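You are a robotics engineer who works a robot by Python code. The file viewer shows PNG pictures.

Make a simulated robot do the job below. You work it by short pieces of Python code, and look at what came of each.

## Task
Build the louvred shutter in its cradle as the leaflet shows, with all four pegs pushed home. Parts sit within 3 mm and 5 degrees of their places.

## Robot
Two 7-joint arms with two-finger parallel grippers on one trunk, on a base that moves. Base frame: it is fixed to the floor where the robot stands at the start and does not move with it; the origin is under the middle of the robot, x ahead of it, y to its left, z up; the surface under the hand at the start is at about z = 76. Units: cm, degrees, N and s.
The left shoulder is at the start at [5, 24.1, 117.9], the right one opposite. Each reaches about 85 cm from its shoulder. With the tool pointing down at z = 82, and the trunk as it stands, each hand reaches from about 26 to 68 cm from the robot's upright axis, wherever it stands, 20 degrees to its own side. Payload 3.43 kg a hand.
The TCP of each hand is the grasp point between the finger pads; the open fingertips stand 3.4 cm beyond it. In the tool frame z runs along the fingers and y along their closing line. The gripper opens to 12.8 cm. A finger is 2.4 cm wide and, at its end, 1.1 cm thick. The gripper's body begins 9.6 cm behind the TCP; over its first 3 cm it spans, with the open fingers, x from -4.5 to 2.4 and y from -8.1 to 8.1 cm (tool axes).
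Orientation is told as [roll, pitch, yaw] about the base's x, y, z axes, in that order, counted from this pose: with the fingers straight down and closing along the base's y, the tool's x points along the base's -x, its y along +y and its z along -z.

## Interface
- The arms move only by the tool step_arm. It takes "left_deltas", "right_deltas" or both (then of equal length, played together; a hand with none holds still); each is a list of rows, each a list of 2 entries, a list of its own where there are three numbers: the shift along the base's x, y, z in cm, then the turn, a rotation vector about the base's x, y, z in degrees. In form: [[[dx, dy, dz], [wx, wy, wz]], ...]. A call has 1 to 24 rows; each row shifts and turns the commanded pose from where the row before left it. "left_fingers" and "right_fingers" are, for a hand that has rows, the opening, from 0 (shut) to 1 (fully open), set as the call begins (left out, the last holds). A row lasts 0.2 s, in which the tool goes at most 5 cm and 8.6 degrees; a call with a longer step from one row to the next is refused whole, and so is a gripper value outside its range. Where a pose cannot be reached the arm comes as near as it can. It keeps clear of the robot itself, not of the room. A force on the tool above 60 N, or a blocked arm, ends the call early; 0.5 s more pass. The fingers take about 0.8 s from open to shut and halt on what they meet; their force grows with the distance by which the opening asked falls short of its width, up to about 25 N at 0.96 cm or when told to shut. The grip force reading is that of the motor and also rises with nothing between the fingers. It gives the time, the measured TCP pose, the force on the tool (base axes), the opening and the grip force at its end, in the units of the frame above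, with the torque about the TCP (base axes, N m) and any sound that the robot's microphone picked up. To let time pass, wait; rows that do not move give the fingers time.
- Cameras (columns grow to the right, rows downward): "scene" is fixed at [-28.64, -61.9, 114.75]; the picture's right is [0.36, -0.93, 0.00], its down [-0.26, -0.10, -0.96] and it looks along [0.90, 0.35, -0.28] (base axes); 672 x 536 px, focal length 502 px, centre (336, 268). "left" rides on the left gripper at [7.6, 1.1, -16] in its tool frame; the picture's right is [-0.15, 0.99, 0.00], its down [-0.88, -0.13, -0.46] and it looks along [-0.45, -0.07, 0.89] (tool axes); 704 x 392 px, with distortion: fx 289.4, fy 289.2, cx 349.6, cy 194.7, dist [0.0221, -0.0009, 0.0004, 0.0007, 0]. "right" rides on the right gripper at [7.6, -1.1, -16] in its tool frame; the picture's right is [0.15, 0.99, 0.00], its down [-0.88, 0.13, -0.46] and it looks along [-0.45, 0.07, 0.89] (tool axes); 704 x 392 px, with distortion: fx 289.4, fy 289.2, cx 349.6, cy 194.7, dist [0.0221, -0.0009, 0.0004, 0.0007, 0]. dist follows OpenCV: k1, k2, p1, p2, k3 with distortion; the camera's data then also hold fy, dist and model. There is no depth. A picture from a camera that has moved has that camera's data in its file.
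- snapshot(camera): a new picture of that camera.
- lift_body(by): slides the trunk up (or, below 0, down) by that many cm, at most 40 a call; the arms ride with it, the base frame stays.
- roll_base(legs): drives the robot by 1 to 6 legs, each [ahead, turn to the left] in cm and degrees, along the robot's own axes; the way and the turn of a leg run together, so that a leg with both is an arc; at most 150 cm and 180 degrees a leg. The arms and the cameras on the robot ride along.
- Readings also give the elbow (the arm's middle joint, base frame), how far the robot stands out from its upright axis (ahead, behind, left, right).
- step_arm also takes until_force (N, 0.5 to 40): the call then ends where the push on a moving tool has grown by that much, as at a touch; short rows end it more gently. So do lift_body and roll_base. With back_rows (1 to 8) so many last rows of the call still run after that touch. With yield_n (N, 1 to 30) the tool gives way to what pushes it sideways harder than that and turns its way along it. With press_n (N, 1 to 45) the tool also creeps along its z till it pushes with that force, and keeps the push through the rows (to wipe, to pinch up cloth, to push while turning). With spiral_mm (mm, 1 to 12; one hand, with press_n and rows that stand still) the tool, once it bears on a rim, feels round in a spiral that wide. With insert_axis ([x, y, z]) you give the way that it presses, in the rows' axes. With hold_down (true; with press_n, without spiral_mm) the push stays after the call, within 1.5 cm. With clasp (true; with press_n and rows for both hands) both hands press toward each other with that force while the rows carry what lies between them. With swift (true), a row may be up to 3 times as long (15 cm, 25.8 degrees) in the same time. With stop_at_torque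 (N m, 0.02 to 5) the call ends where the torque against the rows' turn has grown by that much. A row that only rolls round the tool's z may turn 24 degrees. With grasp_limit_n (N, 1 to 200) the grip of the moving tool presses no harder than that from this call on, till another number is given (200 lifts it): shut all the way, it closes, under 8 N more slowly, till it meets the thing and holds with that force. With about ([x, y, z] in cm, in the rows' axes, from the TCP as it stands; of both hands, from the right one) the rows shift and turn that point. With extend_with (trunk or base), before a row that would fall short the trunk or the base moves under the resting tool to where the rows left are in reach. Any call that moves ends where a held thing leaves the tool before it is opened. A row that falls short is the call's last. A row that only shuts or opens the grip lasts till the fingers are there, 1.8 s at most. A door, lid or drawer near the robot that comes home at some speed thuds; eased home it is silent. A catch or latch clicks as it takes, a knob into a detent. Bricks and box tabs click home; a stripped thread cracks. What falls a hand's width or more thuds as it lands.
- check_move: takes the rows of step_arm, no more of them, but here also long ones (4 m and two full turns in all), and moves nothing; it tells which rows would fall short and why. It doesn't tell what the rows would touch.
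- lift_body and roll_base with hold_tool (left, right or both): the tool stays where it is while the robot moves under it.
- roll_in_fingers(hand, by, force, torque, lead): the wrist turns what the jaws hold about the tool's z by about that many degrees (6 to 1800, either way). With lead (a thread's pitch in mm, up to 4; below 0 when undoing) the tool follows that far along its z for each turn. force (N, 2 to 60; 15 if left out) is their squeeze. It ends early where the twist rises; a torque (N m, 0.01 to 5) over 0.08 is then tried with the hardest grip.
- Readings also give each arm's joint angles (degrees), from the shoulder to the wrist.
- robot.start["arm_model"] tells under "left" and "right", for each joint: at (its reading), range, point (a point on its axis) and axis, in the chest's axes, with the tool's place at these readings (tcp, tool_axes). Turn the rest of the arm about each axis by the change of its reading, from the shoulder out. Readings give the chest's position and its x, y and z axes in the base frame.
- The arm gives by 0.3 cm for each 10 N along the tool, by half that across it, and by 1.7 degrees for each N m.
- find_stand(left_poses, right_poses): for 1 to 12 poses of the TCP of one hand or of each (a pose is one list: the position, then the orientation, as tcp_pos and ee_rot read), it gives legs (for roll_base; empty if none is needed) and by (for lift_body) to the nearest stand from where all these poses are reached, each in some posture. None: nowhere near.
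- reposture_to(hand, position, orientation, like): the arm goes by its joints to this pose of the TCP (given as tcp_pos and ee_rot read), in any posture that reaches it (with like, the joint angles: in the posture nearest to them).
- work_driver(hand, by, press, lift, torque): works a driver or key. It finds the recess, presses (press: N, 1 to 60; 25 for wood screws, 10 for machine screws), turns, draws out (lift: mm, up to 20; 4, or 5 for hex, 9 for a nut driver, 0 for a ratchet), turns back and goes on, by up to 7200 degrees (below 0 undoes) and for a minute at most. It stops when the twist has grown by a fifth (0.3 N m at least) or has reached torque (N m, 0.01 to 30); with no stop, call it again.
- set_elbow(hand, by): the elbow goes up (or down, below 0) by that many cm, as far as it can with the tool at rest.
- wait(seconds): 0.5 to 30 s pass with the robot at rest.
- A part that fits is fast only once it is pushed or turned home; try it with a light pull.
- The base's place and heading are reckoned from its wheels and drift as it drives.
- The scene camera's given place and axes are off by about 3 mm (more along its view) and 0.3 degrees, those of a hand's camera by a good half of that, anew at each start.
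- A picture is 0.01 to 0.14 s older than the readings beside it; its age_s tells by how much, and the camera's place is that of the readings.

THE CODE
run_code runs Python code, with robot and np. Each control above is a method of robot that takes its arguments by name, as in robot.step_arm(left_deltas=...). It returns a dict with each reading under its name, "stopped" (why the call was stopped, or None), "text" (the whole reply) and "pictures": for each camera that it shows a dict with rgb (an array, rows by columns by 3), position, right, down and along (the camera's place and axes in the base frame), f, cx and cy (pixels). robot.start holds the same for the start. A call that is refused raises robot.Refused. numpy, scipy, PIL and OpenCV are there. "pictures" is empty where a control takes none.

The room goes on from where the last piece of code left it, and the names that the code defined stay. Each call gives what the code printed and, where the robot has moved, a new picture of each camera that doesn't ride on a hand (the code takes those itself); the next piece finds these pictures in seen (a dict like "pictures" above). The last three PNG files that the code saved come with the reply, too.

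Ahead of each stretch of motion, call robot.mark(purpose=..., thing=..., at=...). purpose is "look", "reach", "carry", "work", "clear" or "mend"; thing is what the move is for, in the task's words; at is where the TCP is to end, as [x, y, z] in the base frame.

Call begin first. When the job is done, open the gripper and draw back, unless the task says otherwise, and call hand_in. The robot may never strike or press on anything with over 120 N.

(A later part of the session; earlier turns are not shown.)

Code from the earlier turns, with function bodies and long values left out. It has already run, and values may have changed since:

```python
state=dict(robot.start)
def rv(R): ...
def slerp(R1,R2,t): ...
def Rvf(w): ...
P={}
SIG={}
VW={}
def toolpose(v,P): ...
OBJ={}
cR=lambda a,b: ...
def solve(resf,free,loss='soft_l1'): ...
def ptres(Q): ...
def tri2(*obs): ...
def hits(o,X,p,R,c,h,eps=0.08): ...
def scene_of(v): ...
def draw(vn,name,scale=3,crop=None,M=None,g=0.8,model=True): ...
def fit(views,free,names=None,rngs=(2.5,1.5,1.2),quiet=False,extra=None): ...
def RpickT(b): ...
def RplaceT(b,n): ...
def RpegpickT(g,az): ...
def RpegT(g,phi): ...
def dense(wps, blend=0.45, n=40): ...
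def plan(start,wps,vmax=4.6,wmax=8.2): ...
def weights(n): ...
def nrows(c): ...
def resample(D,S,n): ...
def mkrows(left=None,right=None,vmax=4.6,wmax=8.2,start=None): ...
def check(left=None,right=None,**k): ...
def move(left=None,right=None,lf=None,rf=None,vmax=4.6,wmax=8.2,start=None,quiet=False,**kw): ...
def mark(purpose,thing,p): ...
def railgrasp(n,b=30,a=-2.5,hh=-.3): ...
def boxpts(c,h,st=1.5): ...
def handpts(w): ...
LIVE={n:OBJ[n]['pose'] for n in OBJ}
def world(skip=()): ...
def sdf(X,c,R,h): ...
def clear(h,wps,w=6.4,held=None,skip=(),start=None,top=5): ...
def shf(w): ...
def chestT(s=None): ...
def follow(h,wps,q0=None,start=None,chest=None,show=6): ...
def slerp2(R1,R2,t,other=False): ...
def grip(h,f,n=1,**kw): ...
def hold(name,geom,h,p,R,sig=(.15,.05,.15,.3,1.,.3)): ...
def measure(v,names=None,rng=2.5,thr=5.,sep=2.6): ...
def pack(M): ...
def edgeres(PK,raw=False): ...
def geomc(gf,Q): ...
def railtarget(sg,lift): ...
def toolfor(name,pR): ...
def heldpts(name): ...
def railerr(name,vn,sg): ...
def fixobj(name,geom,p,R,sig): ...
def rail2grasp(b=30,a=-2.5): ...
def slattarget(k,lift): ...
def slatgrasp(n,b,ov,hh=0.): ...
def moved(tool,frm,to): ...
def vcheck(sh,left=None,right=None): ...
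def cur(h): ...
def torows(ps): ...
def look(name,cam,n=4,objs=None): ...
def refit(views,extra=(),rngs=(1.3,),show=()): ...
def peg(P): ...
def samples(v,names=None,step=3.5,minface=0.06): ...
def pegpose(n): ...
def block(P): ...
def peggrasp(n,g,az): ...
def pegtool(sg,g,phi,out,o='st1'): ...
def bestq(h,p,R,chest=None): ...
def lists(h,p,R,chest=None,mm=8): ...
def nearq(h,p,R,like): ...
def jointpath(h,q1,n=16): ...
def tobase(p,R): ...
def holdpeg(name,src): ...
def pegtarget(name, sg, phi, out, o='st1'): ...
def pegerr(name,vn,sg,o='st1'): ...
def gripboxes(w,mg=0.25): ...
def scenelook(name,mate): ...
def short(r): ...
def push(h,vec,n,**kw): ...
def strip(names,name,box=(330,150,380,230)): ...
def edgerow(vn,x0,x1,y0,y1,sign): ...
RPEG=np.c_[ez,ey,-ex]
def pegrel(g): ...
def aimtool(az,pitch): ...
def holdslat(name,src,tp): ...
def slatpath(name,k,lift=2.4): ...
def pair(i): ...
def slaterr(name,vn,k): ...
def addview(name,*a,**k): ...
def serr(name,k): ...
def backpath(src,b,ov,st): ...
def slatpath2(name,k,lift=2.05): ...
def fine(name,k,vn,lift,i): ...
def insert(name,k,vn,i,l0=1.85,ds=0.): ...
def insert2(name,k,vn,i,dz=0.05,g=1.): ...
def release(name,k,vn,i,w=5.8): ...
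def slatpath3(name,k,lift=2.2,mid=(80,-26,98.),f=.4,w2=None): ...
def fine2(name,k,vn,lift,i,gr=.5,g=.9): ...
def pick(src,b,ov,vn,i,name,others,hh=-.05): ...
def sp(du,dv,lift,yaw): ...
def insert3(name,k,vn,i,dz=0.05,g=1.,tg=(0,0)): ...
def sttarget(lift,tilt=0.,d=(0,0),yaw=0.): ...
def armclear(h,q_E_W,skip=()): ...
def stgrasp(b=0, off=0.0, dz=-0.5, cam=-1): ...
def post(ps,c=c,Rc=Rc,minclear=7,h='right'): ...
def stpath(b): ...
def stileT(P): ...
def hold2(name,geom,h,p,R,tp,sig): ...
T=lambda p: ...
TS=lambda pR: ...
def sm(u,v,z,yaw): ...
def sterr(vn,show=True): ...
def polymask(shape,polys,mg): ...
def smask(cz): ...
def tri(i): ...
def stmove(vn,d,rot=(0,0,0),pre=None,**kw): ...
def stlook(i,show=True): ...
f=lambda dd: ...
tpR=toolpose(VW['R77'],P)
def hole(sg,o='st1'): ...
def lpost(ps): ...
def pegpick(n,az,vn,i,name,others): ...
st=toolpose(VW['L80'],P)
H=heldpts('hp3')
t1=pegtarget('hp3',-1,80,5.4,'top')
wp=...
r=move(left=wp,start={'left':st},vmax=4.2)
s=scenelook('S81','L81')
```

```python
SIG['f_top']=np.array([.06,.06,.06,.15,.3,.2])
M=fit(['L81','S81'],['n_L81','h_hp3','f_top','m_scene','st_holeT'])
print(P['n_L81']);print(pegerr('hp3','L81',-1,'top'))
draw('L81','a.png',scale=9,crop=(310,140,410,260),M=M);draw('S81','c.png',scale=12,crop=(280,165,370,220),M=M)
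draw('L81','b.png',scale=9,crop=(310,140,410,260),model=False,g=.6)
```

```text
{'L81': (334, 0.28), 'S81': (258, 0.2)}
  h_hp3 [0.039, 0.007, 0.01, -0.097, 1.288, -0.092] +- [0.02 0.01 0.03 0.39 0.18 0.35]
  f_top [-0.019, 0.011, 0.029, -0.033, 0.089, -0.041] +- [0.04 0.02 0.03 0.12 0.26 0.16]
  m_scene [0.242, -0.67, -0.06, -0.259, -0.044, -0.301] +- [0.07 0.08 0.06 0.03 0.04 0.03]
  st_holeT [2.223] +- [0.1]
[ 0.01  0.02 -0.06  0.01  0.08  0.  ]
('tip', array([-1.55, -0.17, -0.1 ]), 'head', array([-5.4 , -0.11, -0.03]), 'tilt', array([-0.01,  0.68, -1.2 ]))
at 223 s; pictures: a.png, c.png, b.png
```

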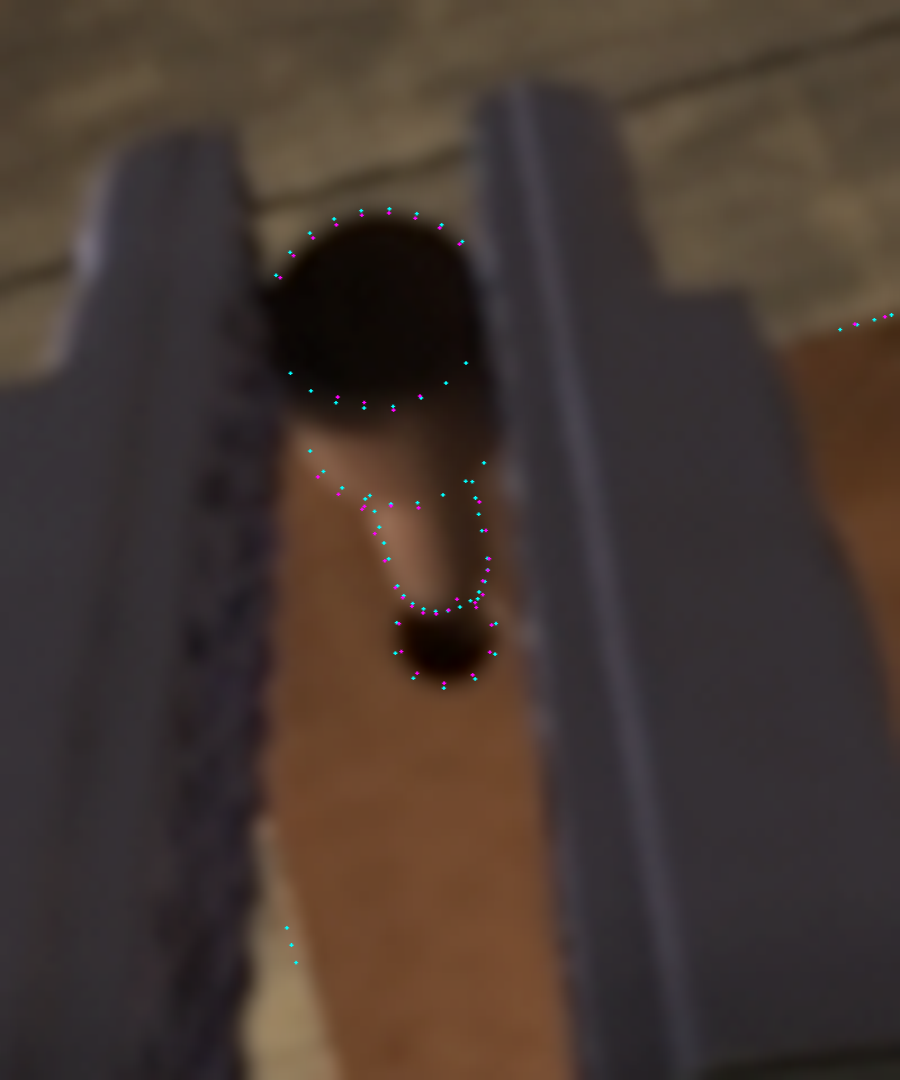

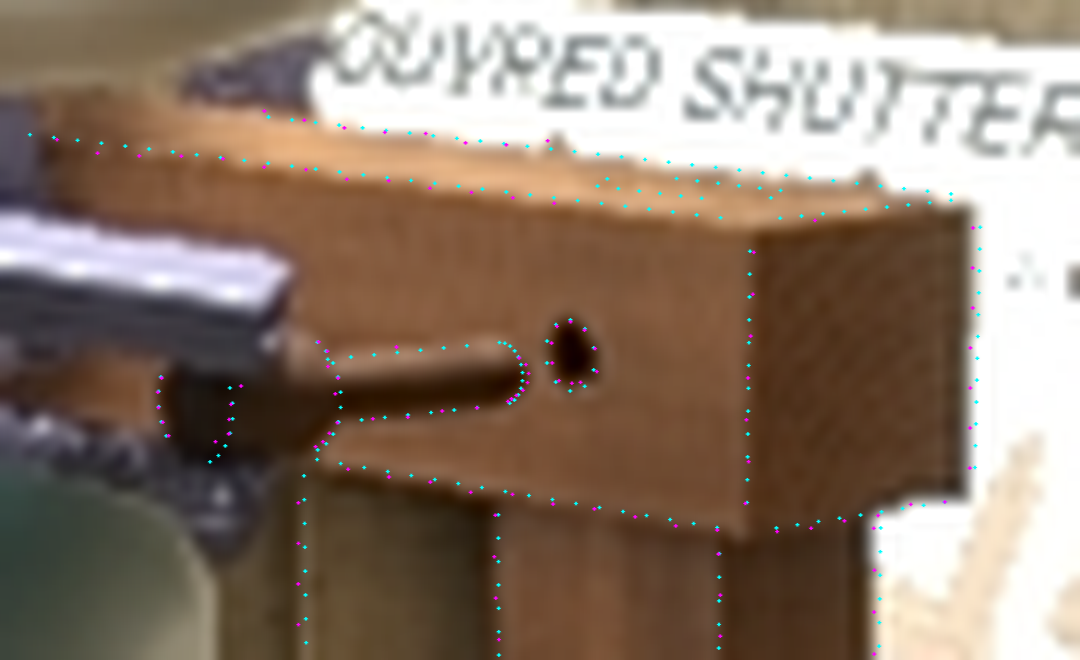

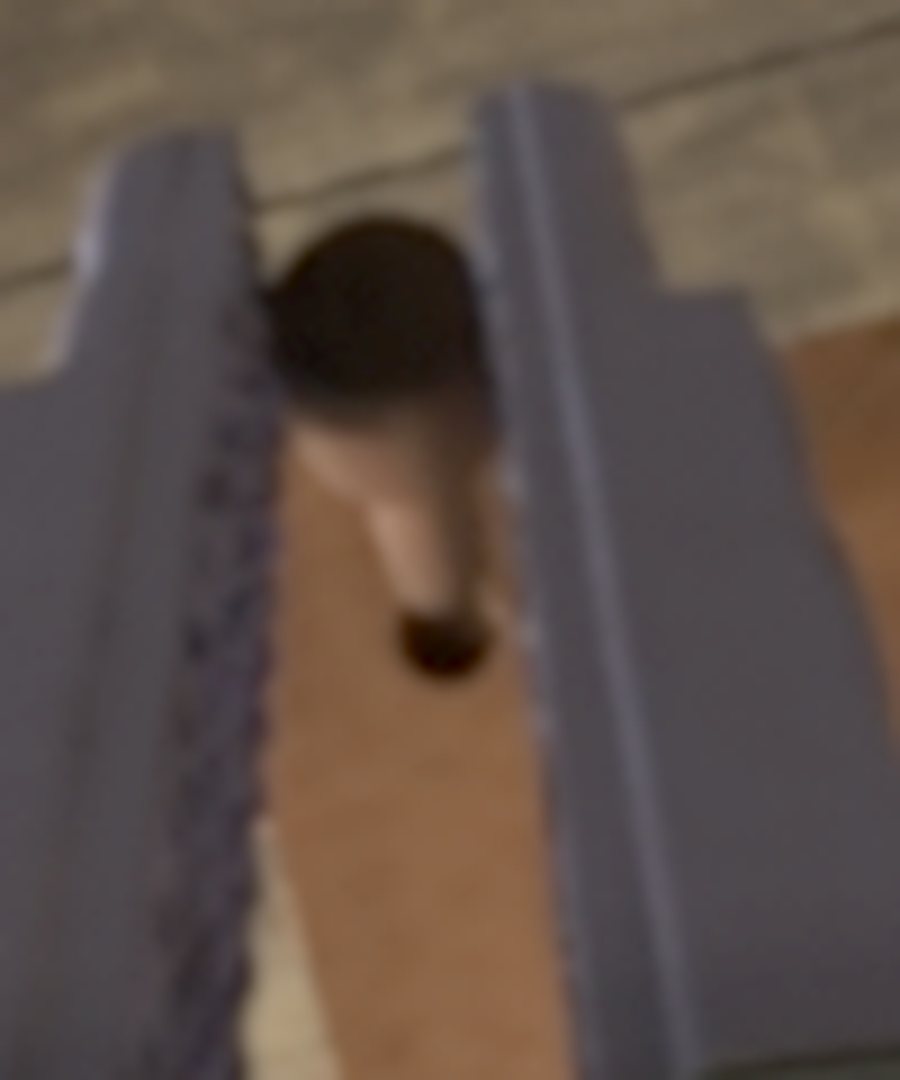

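```python
def pegmove(name,vn,sg,d,rot=(0,0,0),pre=None,**kw):
    st=toolpose(VW[vn],P);p,R=OBJ[name]['pose'](P,VW[vn]);b=p-R[:,2]*P['pg_dim'][3];Rd=Rvf(np.array(rot,float))
    f=lambda dd:(b+np.array(dd,float)+Rd@(st[0]-b),Rd@st[1])
    wps=[f(d)] if pre is None else [(*f([pre,d[1],d[2]]),0),f(d)]
    r=move(left=wps,start={'left':st},**kw);print('  right',T(r['right_force']),T(r['right_ft_torque']),T(r['right_tcp_pos']));return r
PV=['L81','S81']
def peglook(name,sg,i,scene=True,extra=('f_top',)):
    look('L%d'%i,'left',8);PV.append('L%d'%i)
    if scene: s=scenelook('S%d'%i,'L%d'%i);s['occ']=s['occ'][1:];s['mask']=smask(state['chest position'][2]);PV.append('S%d'%i)
    use=PV[-4:] if scene else PV[-2:]
    M=fit(use,['n_'+x for x in use if x[0]!='S']+['h_'+name]+list(extra)+(['m_scene'] if scene else []));print(pegerr(name,'L%d'%i,sg,'top'))
    draw('L%d'%i,'a.png',scale=9,crop=(310,140,410,260),M=M)
    if scene: draw('S%d'%i,'c.png',scale=12,crop=(280,165,370,220),M=M)
r=pegmove('hp3','L81',-1,[1.0,.13,.09],[0,-.4,.6],vmax=.5)
peglook('hp3',-1,82)
```

```text
left rows 2 err [-0.18  0.09  0.16] [ 0.07 -0.05  0.  ]
t 223.7 stopped None base [11.99, -26.47, 17.2] chest [12.02, -26.6, 117.91]
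  left uvz [ 53.9   -1.13 102.4 ] rot [-82.3, -6.1, 16.0] F [-0.94  0.12  0.  ] M [ 0.03 -0.01  0.  ] open 1.64 gf 24.7 q [37.8, 35.6, -54.7, 118.5, -77.7, 36.0, -143.3]
   {"left joints allow a turn about the tool's z of": [30.0, -360.0]}
  right [ 1.17  0.09 -0.4 ] [ 0.04 -0.01 -0.03] [ 64.35  10.64 103.65]
{'L81': (332, 0.29), 'S81': (260, 0.2), 'L82': (348, 0.28), 'S82': (254, 0.22)}
  h_hp3 [0.03, 0.006, 0.045, -0.028, 1.388, 0.007] +- [0.01 0.01 0.03 0.39 0.12 0.34]
  f_top [-0.022, 0.015, 0.012, -0.064, 0.034, -0.076] +- [0.04 0.02 0.03 0.11 0.24 0.15]
  m_scene [0.229, -0.688, -0.045, -0.265, -0.045, -0.294] +- [0.07 0.07 0.06 0.03 0.04 0.03]
('tip', array([-0.71, -0.05,  0.05]), 'head', array([-4.56, -0.02,  0.09]), 'tilt', array([-0.01,  0.32, -0.81]))
at 224 s; pictures: scene, a.png, c.png
```

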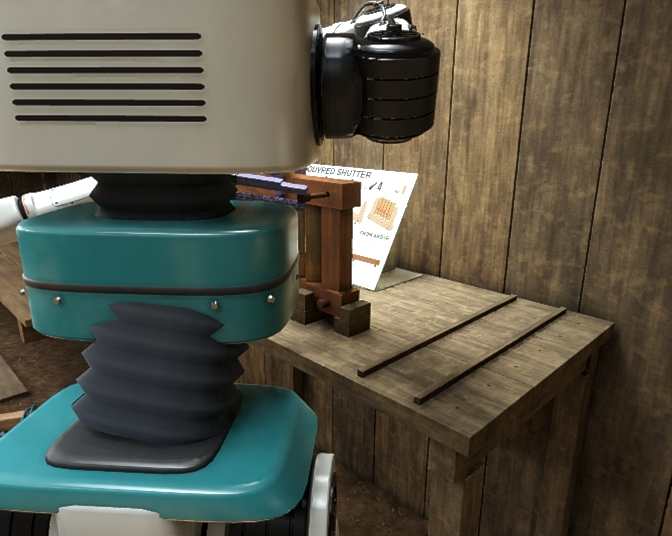

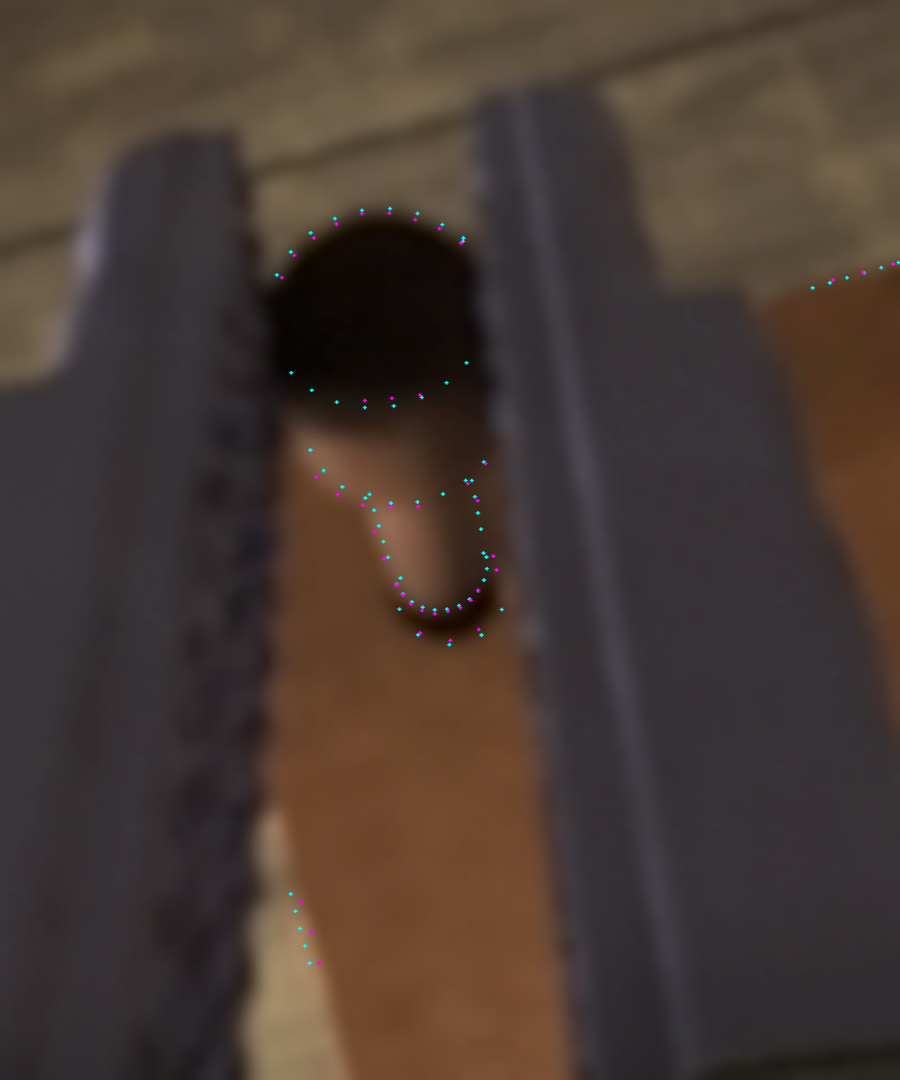

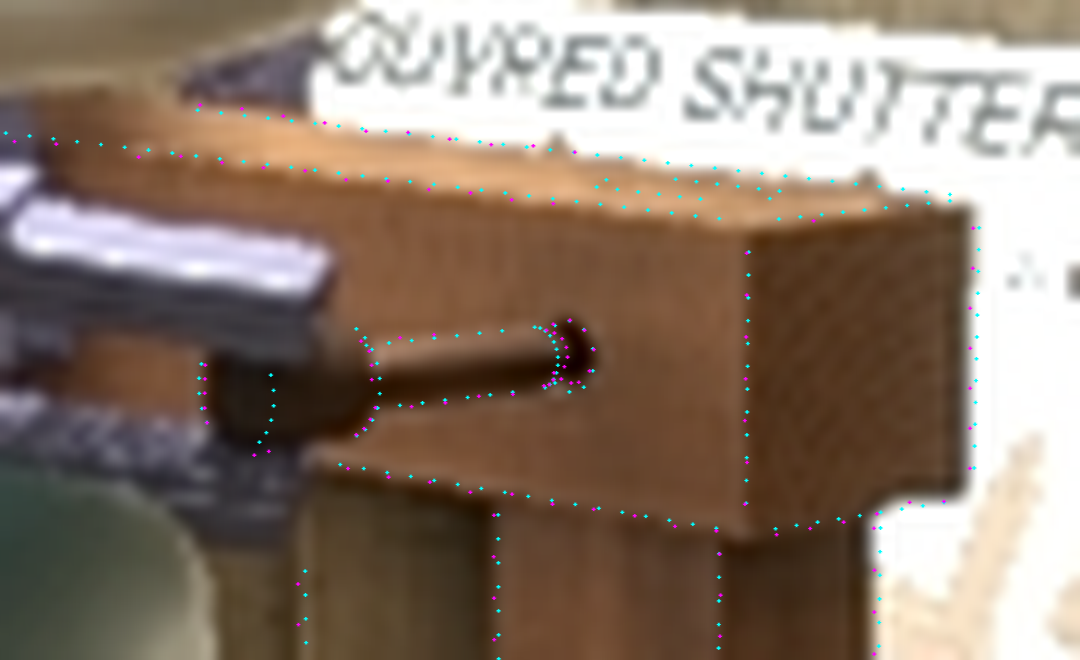

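```python
mark('work','peg',pegtarget('hp3',-1,80,0,'top')[0])
r=pegmove('hp3','L82',-1,[4.95,.05,-.07],pre=.4,vmax=.4,until_force=5)
peglook('hp3',-1,83)
```

```text
left rows 14 err [-0.19 -0.13 -0.04] [-0.04 -0.14  0.04]
t 227.2 stopped stopped in row 14 (left hand): the force on the tool changed by as much as was asked; the commanded pose now lies on the row's line, as far along as the tool got base [12.0, -26.47, 17.2] chest [12.02, -26.6, 117.9]
  left uvz [ 58.65  -1.27 102.2 ] rot [-82.2, -6.2, 15.9] F [-2.58  0.37  0.6 ] M [-0.   -0.07  0.  ] open 1.64 gf 25.4 q [41.8, 27.9, -55.7, 108.9, -77.6, 38.0, -144.7]
   {"left joints allow a turn about the tool's z of": [20.0, -360.0], 'stopped in row 14 (left hand)': "the force on the tool changed by as much as was asked; the commanded pose now lies on the row's line, as far along as the tool got"}
  right [ 2.86  1.19 -0.4 ] [-0.04  0.05  0.24] [ 64.43  10.64 103.66]
{'L82': (346, 0.27), 'S82': (256, 0.22), 'L83': (480, 0.26), 'S83': (215, 0.24)}
  h_hp3 [0.032, 0.01, 0.045, 0.009, 1.34, 0.023] +- [0.01 0.01 0.02 0.39 0.14 0.35]
  f_top [0.013, 0.03, -0.024, 0.077, -0.221, 0.017] +- [0.04 0.02 0.03 0.1  0.24 0.15]
  m_scene [0.311, -0.585, -0.11, -0.264, -0.04, -0.296] +- [0.07 0.07 0.06 0.03 0.04 0.03]
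('tip', array([ 3.97, -0.1 ,  0.03]), 'head', array([ 0.12, -0.06,  0.07]), 'tilt', array([-0.  ,  0.43, -0.96]))
at 227 s; pictures: scene, a.png, c.png
```

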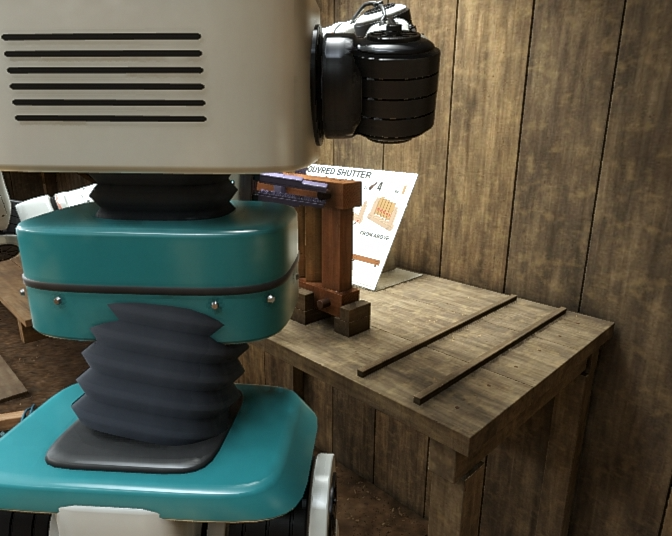

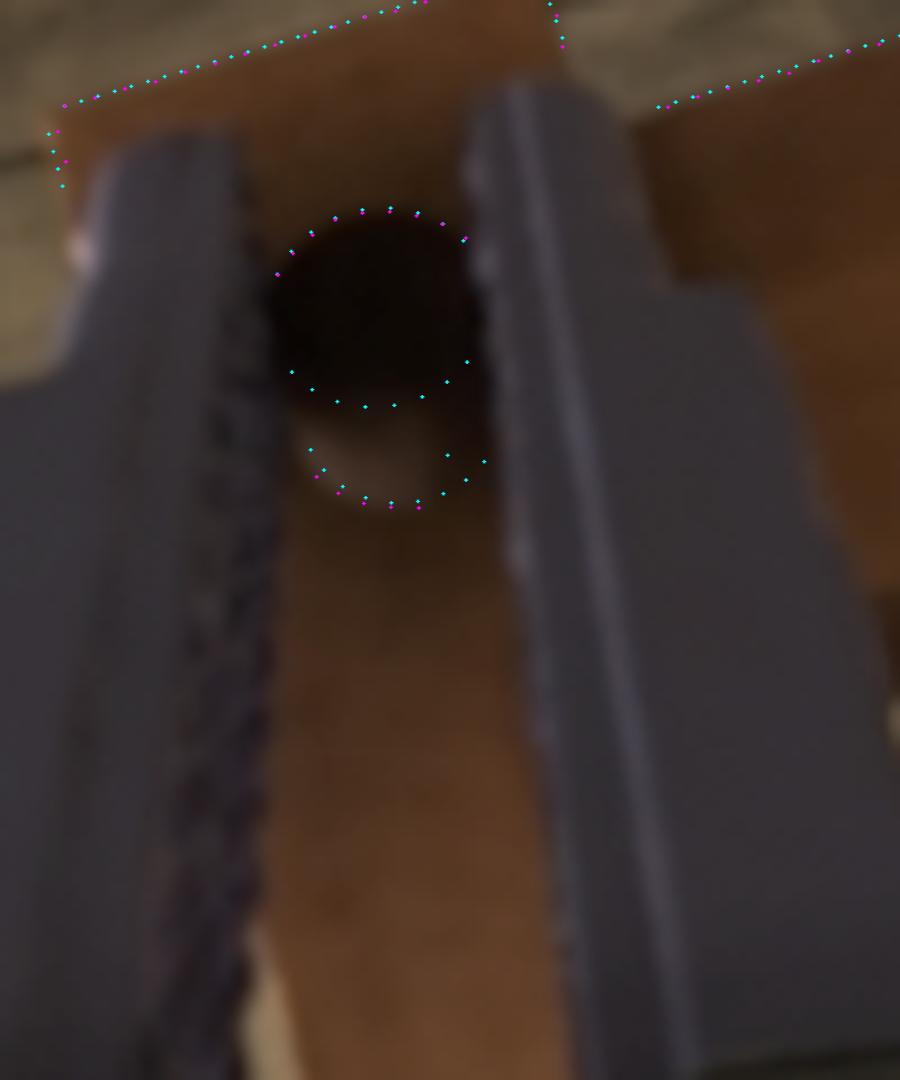

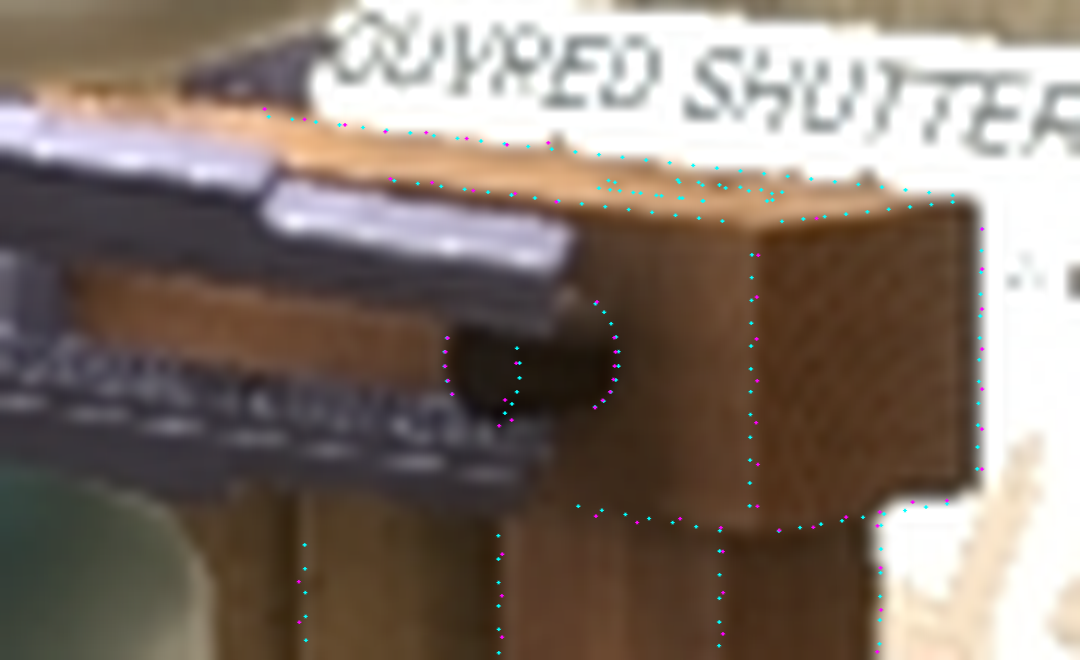

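```python
SIG['f_top']=np.array([.2,.1,.06,.15,.3,.5])
M=fit(['L83','S83'],['n_L83','f_top','m_scene']);print(pegerr('hp3','L83',-1,'top'))
st=toolpose(VW['L83'],P)
mark('clear','peg',st[0]+[-4,2,0])
r=grip('left',3.2/12.8)
c_,d_=hole(-1,'top');fixobj('pegRT',peg,c_,OBJ['top']['pose'](P)[1]@Rvf([0,0,180])@RPEG,(.3,.06,.06,1,1,1));del LIVE['hp3']
v=look('L84','left',8);s=scenelook('S84','L84');s['occ']=s['occ'][1:];s['mask']=smask(state['chest position'][2])
M=fit(['L84','S84'],['n_L84','f_top','f_pegRT','m_scene'])
print(OBJ['pegRT']['pose'](P)[0]-hole(-1,'top')[0], OBJ['pegRT']['pose'](P)[1][:,2])
draw('L84','a.png',scale=7,crop=(290,130,430,260),M=M);draw('S84','c.png',scale=12,crop=(280,165,370,220),M=M)
st=toolpose(VW['L84'],P)
g=peggrasp('pg1',50,35);pre=(g[0]-g[1][:,2]*2.5+[0,0,2.5],g[1])
wp=[(st[0]+[-2.5,1.5,0],st[1],1.),(st[0]+[-8,6,0],st[1]),(np.array([49.5,26,97.]),slerp(st[1],g[1],.45)),(pre[0]+[-2,-1.5,3],g[1]),pre]
print(clear('left',wp+[g],w=3.2,start=st,top=8),check(left=wp+[g]))
```

```text
{'L83': (479, 0.26), 'S83': (215, 0.22)}
  f_top [0.075, -0.02, -0.033, 0.108, -0.184, 0.091] +- [0.11 0.02 0.03 0.11 0.27 0.37]
  m_scene [0.326, -0.577, -0.132, -0.262, -0.043, -0.3] +- [0.07 0.08 0.06 0.04 0.04 0.03]
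('tip', array([ 3.89, -0.05,  0.05]), 'head', array([ 0.04, -0.01,  0.09]), 'tilt', array([-0.01,  0.39, -1.05]))
t 228.0 stopped None base [12.0, -26.47, 17.2] chest [12.03, -26.61, 117.91]
  left uvz [ 58.7   -1.24 102.15] rot [-82.6, -6.3, 15.9] F [ 0.45 -0.02  0.1 ] M [-0.03  0.02 -0.01] open 3.14 gf 0.1 q [41.4, 27.5, -55.4, 108.4, -76.9, 38.0, -145.8]
   {"left joints allow a turn about the tool's z of": [20.0, -360.0]}
{'L84': (475, 0.26), 'S84': (222, 0.22)}
  f_top [-0.058, 0.004, -0.053, 0.118, -0.252, 0.085] +- [0.11 0.02 0.03 0.1  0.27 0.38]
  f_pegRT [-0.048, -0.033, 0.036, 0.009, 0.417, 0.429] +- [0.03 0.02 0.02 1.   0.6  0.77]
  m_scene [0.298, -0.606, -0.113, -0.262, -0.04, -0.301] +- [0.07 0.08 0.06 0.04 0.04 0.03]
[ 0.08 -0.06  0.06] [-1.   -0.02  0.01]
[(0.12, ('fing', 'top.0'), 0.0), (0.67, ('fing', 'pegRT.0'), 0.02), (0.77, ('fing', 'pg1.1'), 1.0), (0.8, ('fing', 'pg1.2'), 1.0), (0.82, ('fing', 'pegRT.1'), 0.02), (0.91, ('fing', 'railR.0'), 0.0), (0.94, ('fing', 'pg1.0'), 1.0), (1.16, ('fing', 'pegRT.2'), 0.02)] (25, 'every row is in reach')
at 228 s; pictures: scene, a.png, c.png
```

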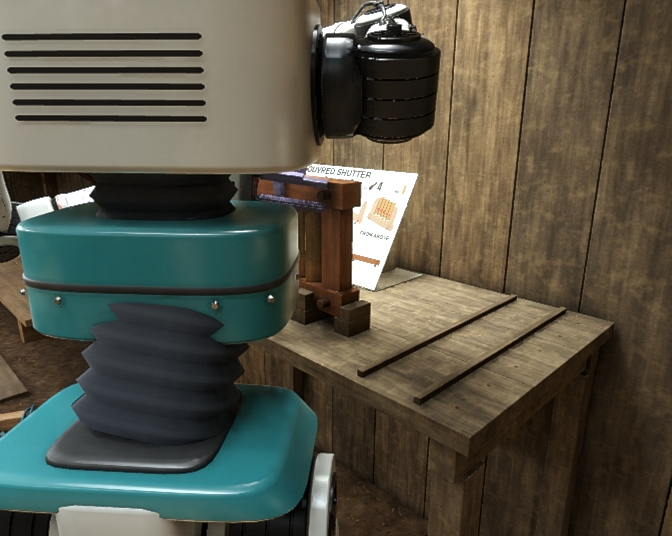

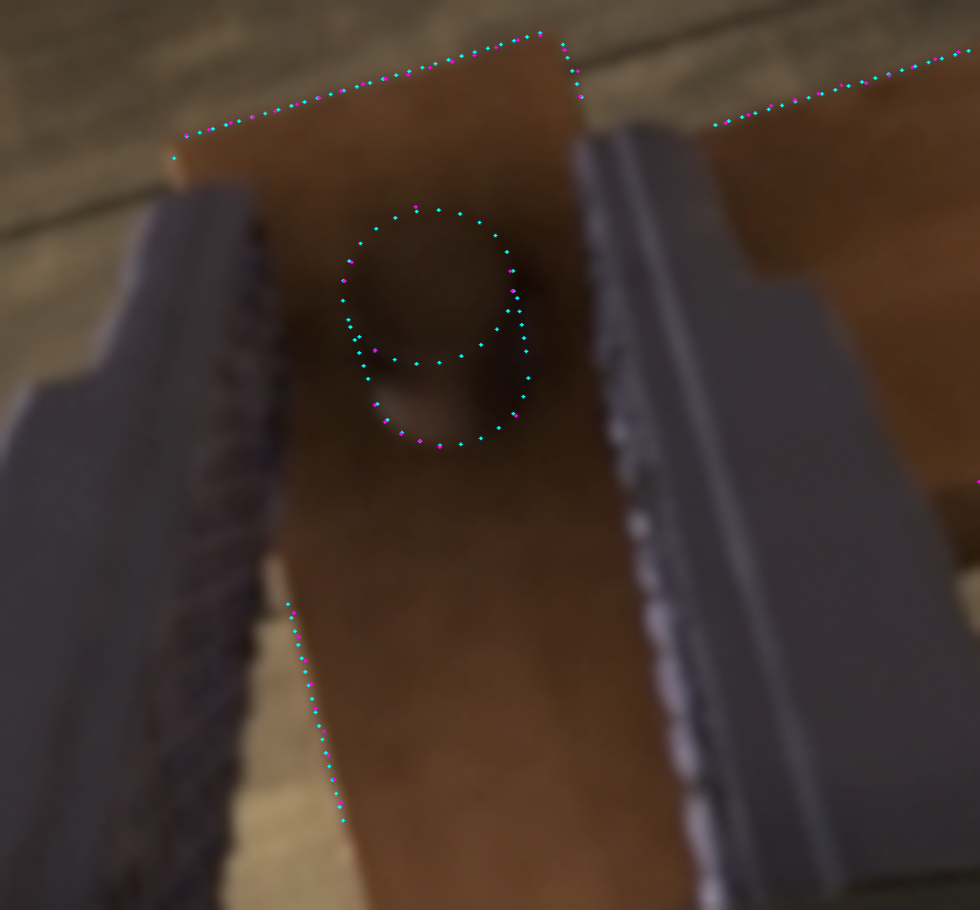

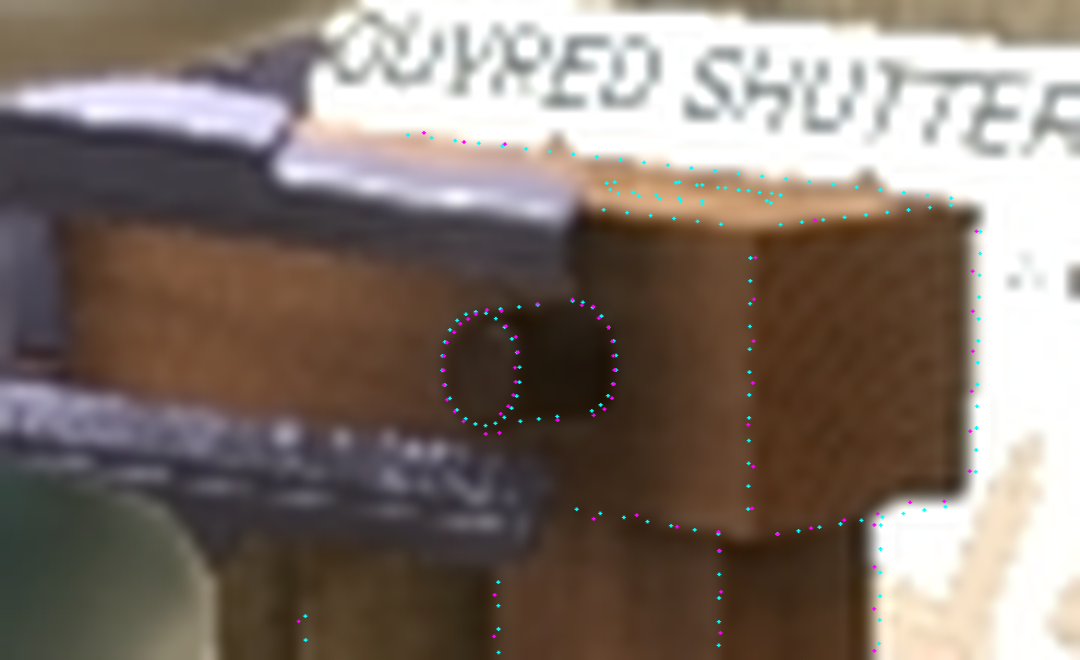

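```python
mark('reach','peg',g[0])
r=move(left=wp,start={'left':st},vmax=4.2)
print({k:r[k] for k in ('right_tcp_pos','right_ee_rot','right_force','right_ft_torque')})
v=look('L85','left',6)
M=fit(['L85'],['n_L85'],names=['pg1','st1','railL','pegLB'])
print(P['n_L85'])
draw('L85','a.png',scale=2,M=M)
s=scenelook('S85','L85');s['occ']=[];s['mask']=smask(state['chest position'][2])
M=fit(['S85'],['m_scene'],quiet=True);draw('S85','c.png',scale=12,crop=(280,165,370,220),model=False)
```

```text
left rows 24 err [0.04 0.01 0.21] [-0.13  0.52 -0.39]
t 233.3 stopped None base [11.99, -26.47, 17.2] chest [12.04, -26.61, 117.87]
  left uvz [57.31 43.61 87.89] rot [-0.3, 49.5, -170.0] F [-0.63 -0.07  0.5 ] M [-0.02  0.01 -0.01] open 3.14 gf 0.0 q [62.4, 42.5, -75.5, 85.1, 33.9, -45.6, -129.3]
   {"left joints allow a turn about the tool's z of": [100.0, -300.0]}
{'right_tcp_pos': [63.01, -16.9, 103.65], 'right_ee_rot': [0.0, -13.2, -114.2], 'right_force': [0.1, 0.2, -2.6], 'right_ft_torque': [0.02, 0.08, 0.01]}
{'L85': (134, 0.18)}
[-0.07 -0.03 -0.03  0.01  0.02  0.01]
at 233 s; pictures: scene, a.png, c.png
```

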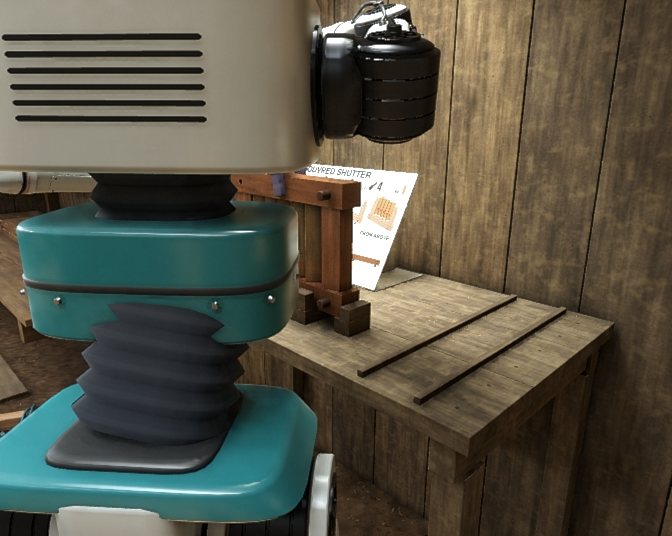

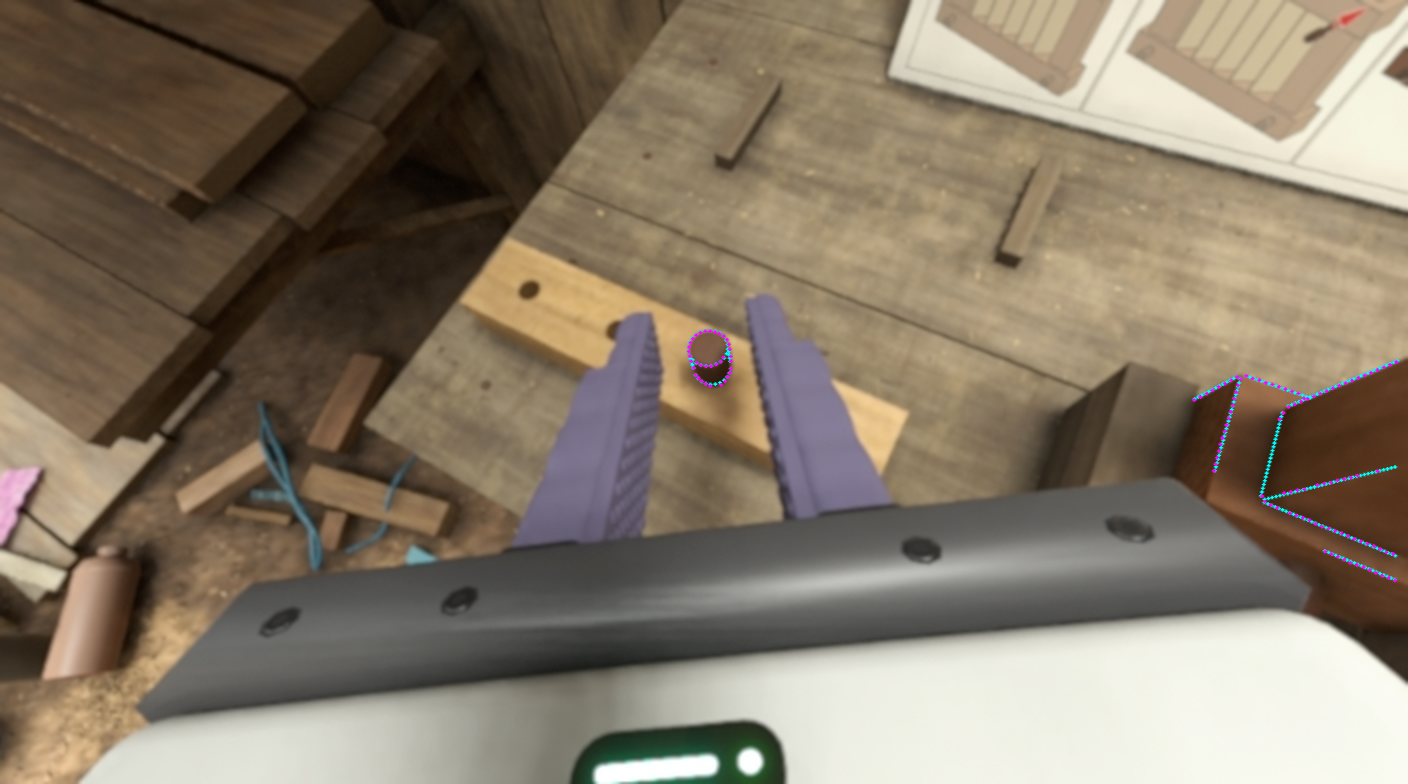

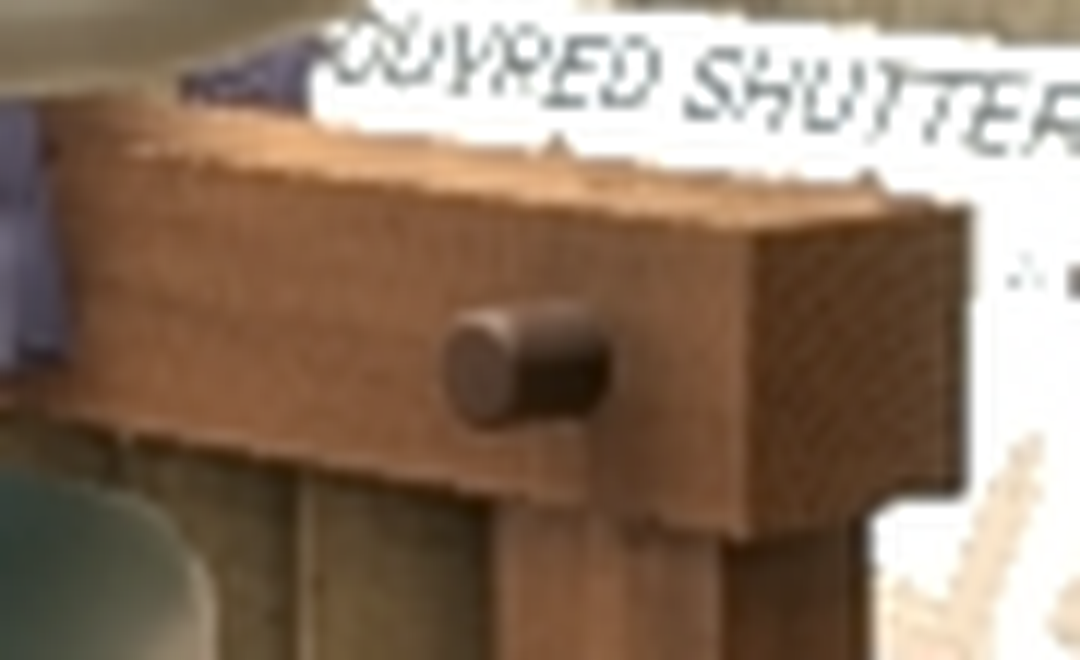

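```python
ok=pegpick('pg1',35,'L85',86,'hp4',['st1','railL'])
P['h_hp4'][3:]=0;P['h_hp4'][[0,2]]*=.5;SIG['h_hp4'][4]=.6
st=toolpose(VW['L87'],P);H=heldpts('hp4')
for phi in (20,50,80):
    t1=pegtarget('hp4',1,phi,5.3,'top')
    wp=[(st[0]+[0,0,4.6],st[1],.6),(st[0]+[-2,-1,8],st[1]),(np.array([51.5,35,98.]),slerp(st[1],t1[1],.6)),(t1[0]+[-1.5,1,0],t1[1]),t1]
    print(phi,[x for x in clear('left',wp+[pegtarget('hp4',1,phi,0,'top')],w=1.65,skip=('hp4',),start=st,top=14) if x[2]>.1][:6],check(left=wp+[pegtarget('hp4',1,phi,0,'top')]))
    follow('left',wp,show=5)
```

```text
left rows 4 err [-0.01 -0.14  0.05] [ 0.06 -0.08 -0.12]
t 234.6 stopped None base [11.99, -26.47, 17.2] chest [12.02, -26.6, 117.87]
  left uvz [58.83 44.56 83.62] rot [0.0, 50.1, -169.5] F [ 0.03 -0.31 -1.3 ] M [-0.   -0.01 -0.02] open 3.14 gf 0.0 q [59.8, 37.1, -76.4, 74.7, 30.9, -39.0, -129.1]
   {"left joints allow a turn about the tool's z of": [110.0, -290.0]}
{'L86': (81, 0.27)}
[ 0.02 -0.1  -0.03] [ 0.1  -0.15 -0.14]
t 235.3 stopped None base [11.99, -26.47, 17.2] chest [12.01, -26.61, 117.87]
  left uvz [58.78 44.8  83.69] rot [0.0, 50.1, -169.5] F [ 0.32  1.24 -0.1 ] M [ 0.03  0.03 -0.01] open 1.66 gf 25.1 q [59.8, 37.2, -76.4, 74.6, 31.0, -38.9, -129.2]
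   {"left joints allow a turn about the tool's z of": [110.0, -290.0]}
{'L87': (62, 0.16)}
  h_hp4 [-0.008, -0.01, -0.039, -0.091, -1.552, -0.112] +- [0.03 0.01 0.07 0.46 0.46 0.44]
(array([-1.54, -0.01,  3.58]), array([[ 0.51,  0.35,  0.79],
       [ 0.57, -0.82, -0.  ],
       [ 0.64,  0.45, -0.62]]))
20 [(0.39, ('fing', 'top.0'), 1.0), (1.98, ('fing', 'railL.0'), 1.0), (2.19, ('fing', 'railL.1'), 1.0), (2.38, ('fing', 'slat2.0'), 1.0), (5.7, ('body', 'rcam'), 1.0), (5.95, ('fing', 'slat1.0'), 1.0)] (26, 'every row is in reach')
    (array([  59.,   37.,  -75.,   75.,   31.,  -39., -130.]), 42, array([ 15.,  30., 105.]))
    (array([  70.,   43.,  -73.,   91.,   48.,  -64., -107.]), 51, array([ 13.,  32., 110.]))
    (array([ 78.,  44., -74.,  90.,  71., -74., -72.]), 41, array([ 13.,  33., 114.]))
    (array([ 83.,  50., -75.,  93.,  94., -71., -29.]), 44, array([ 11.,  33., 116.]))
    (array([ 80.,  53., -72., 104.,  98., -59.,  13.]), 56, array([  8.,  33., 115.]))
50 [(0.39, ('fing', 'top.0'), 1.0), (1.43, ('fing', 'railL.0'), 1.0), (2.19, ('fing', 'railL.1'), 1.0), (3.08, ('fing', 'slat2.0'), 1.0), (6.14, ('fing', 'slat1.0'), 1.0), (7.95, ('body', 'rcam'), 1.0)] (26, 'every row is in reach')
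    (array([  59.,   37.,  -75.,   75.,   31.,  -39., -130.]), 42, array([ 15.,  30., 105.]))
    (array([  58.,   54.,  -72.,   99.,   24.,  -33., -146.]), 26, array([  6.,  31., 108.]))
    (array([  62.,   64.,  -83.,   99.,   -2.,    2., -156.]), 16, array([  2.,  31., 111.]))
    (array([  46.,   58.,  -49.,   90.,  -48.,   46., -160.]), 12, array([  3.,  30., 106.]))
    (array([  49.,   38.,  -30.,   87.,  -76.,   80., -172.]), 0, array([ 12.,  29., 103.]))
80 [(0.39, ('fing', 'top.0'), 1.0), (1.26, ('fing', 'railL.0'), 1.0), (2.2, ('fing', 'railL.1'), 1.0), (3.56, ('fing', 'slat2.0'), 1.0), (6.77, ('fing', 'slat1.0'), 1.0), (10.45, ('fing', 'rfing'), 1.0)] (23, 'every row is in reach')
    (array([  59.,   37.,  -75.,   75.,   31.,  -39., -130.]), 42, array([ 15.,  30., 105.]))
    (array([  57.,   53.,  -72.,   99.,   21.,  -32., -136.]), 36, array([  6.,  31., 107.]))
    (array([ 25.,  52., -36.,  97., -67.,  13., -95.]), 75, array([  1.,  26., 101.]))
    (array([  26.,   37.,  -15.,   81.,  -56.,   63., -150.]), 22, array([ 7., 24., 96.]))
    (array([  40.,   24.,  -11.,   71.,  -70.,   92., -168.]), 4, array([16., 25., 98.]))
at 235 s; pictures: scene, a.png
```

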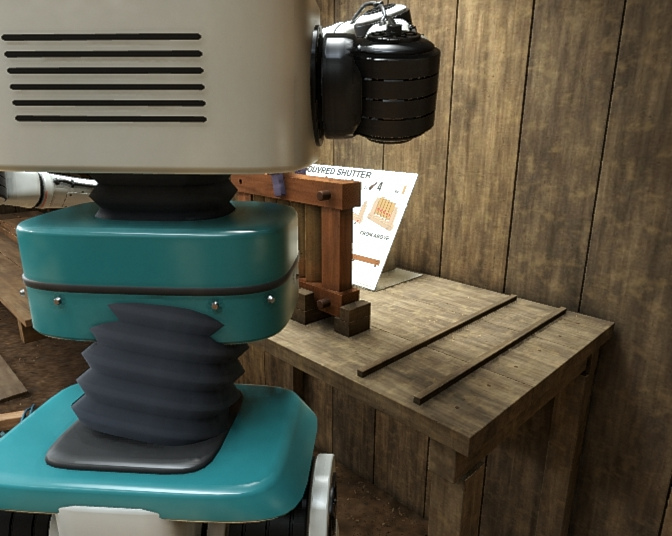

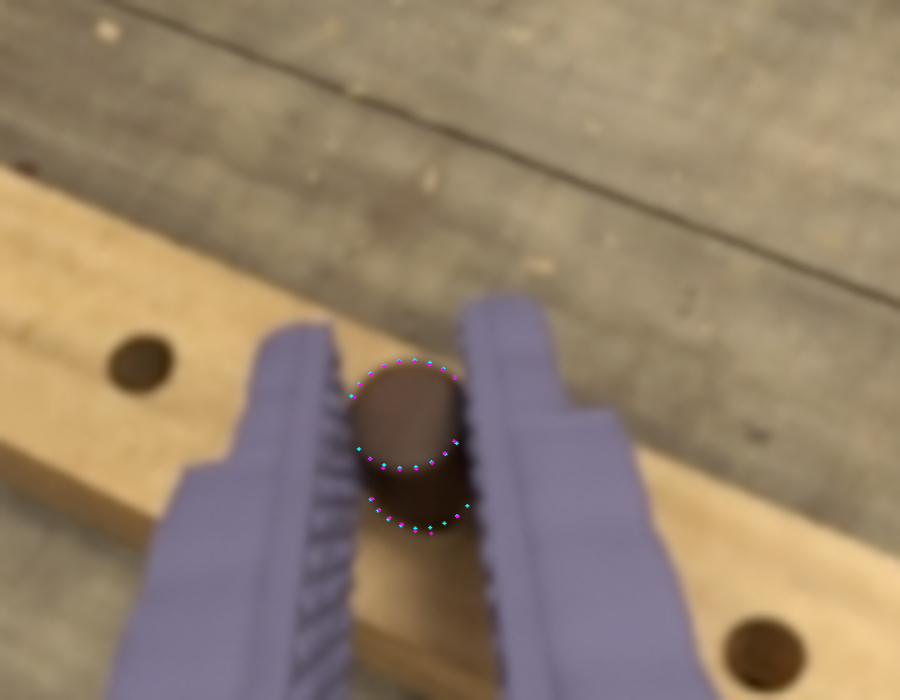

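```python
t1=pegtarget('hp4',1,20,5.3,'top')
wp=[(st[0]+[0,0,4.6],st[1],.6),(st[0]+[-2,-1,8],st[1]),(np.array([51.5,35,98.]),slerp(st[1],t1[1],.6)),(t1[0]+[-1.5,1,0],t1[1]),t1]
print([x for x in clear('left',wp,w=1.65,held=H,skip=('hp4',),start=st,top=14) if x[2]>.1][:6])
mark('carry','peg',pegtarget('hp4',1,20,0,'top')[0])
r=move(left=wp,start={'left':st},vmax=4.2)
print({k:r[k] for k in ('right_tcp_pos','right_ee_rot','right_force','right_ft_torque')})
SIG['f_top']=np.array([.06,.06,.06,.15,.3,.2]);P['f_top'][:]=0
v=look('L88','left',8);v['occ']=[(tpR[0],tpR[1],c_,h_) for c_,h_ in gripboxes(4.98)]
M=fit(['L88'],['n_L88','h_hp4','f_top'])
print(P['n_L88']);print(pegerr('hp4','L88',1,'top'))
draw('L88','b.png',scale=2,M=M);draw('L88','a.png',scale=9,crop=(310,140,410,260),M=M)
```

```text
[(1.45, ('held', 'top.0'), 1.0), (2.9, ('held', 'railL.0'), 1.0), (3.26, ('held', 'railL.1'), 1.0), (3.87, ('held', 'slat2.0'), 1.0), (5.69, ('fing', 'top.0'), 1.0), (6.67, ('fing', 'slat2.0'), 1.0)]
left rows 25 err [ 0.14 -0.19 -0.01] [-0.42  0.1   0.04]
t 241.1 stopped None base [12.0, -26.47, 17.2] chest [12.02, -26.61, 117.87]
  left uvz [ 53.19  24.83 103.42] rot [-25.8, -36.7, -7.7] F [ 0.01  0.22 -0.2 ] M [-0.03  0.03  0.  ] open 1.66 gf 24.8 q [53.4, 39.4, -34.0, 103.9, 80.4, -81.8, 12.9]
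   {"left joints allow a turn about the tool's z of": [180.0, -160.0]}
{'right_tcp_pos': [63.01, -16.9, 103.65], 'right_ee_rot': [0.0, -13.2, -114.2], 'right_force': [-0.1, 0.6, 0.3], 'right_ft_torque': [0.04, 0.07, -0.01]}
{'L88': (996, 0.25)}
  h_hp4 [0.013, 0.019, 0.046, 0.029, 0.053, 0.041] +- [0.03 0.01 0.07 0.4  0.18 0.35]
  f_top [0.026, -0.006, 0.027, 0.182, -0.43, -0.055] +- [0.04 0.02 0.02 0.05 0.18 0.12]
[-0.04  0.08  0.01 -0.05  0.14  0.15]
('tip', array([-1.43, -0.09, -0.21]), 'head', array([-5.28, -0.13, -0.18]), 'tilt', array([-0.  ,  0.47,  0.29]))
at 241 s; pictures: scene, b.png, a.png
```

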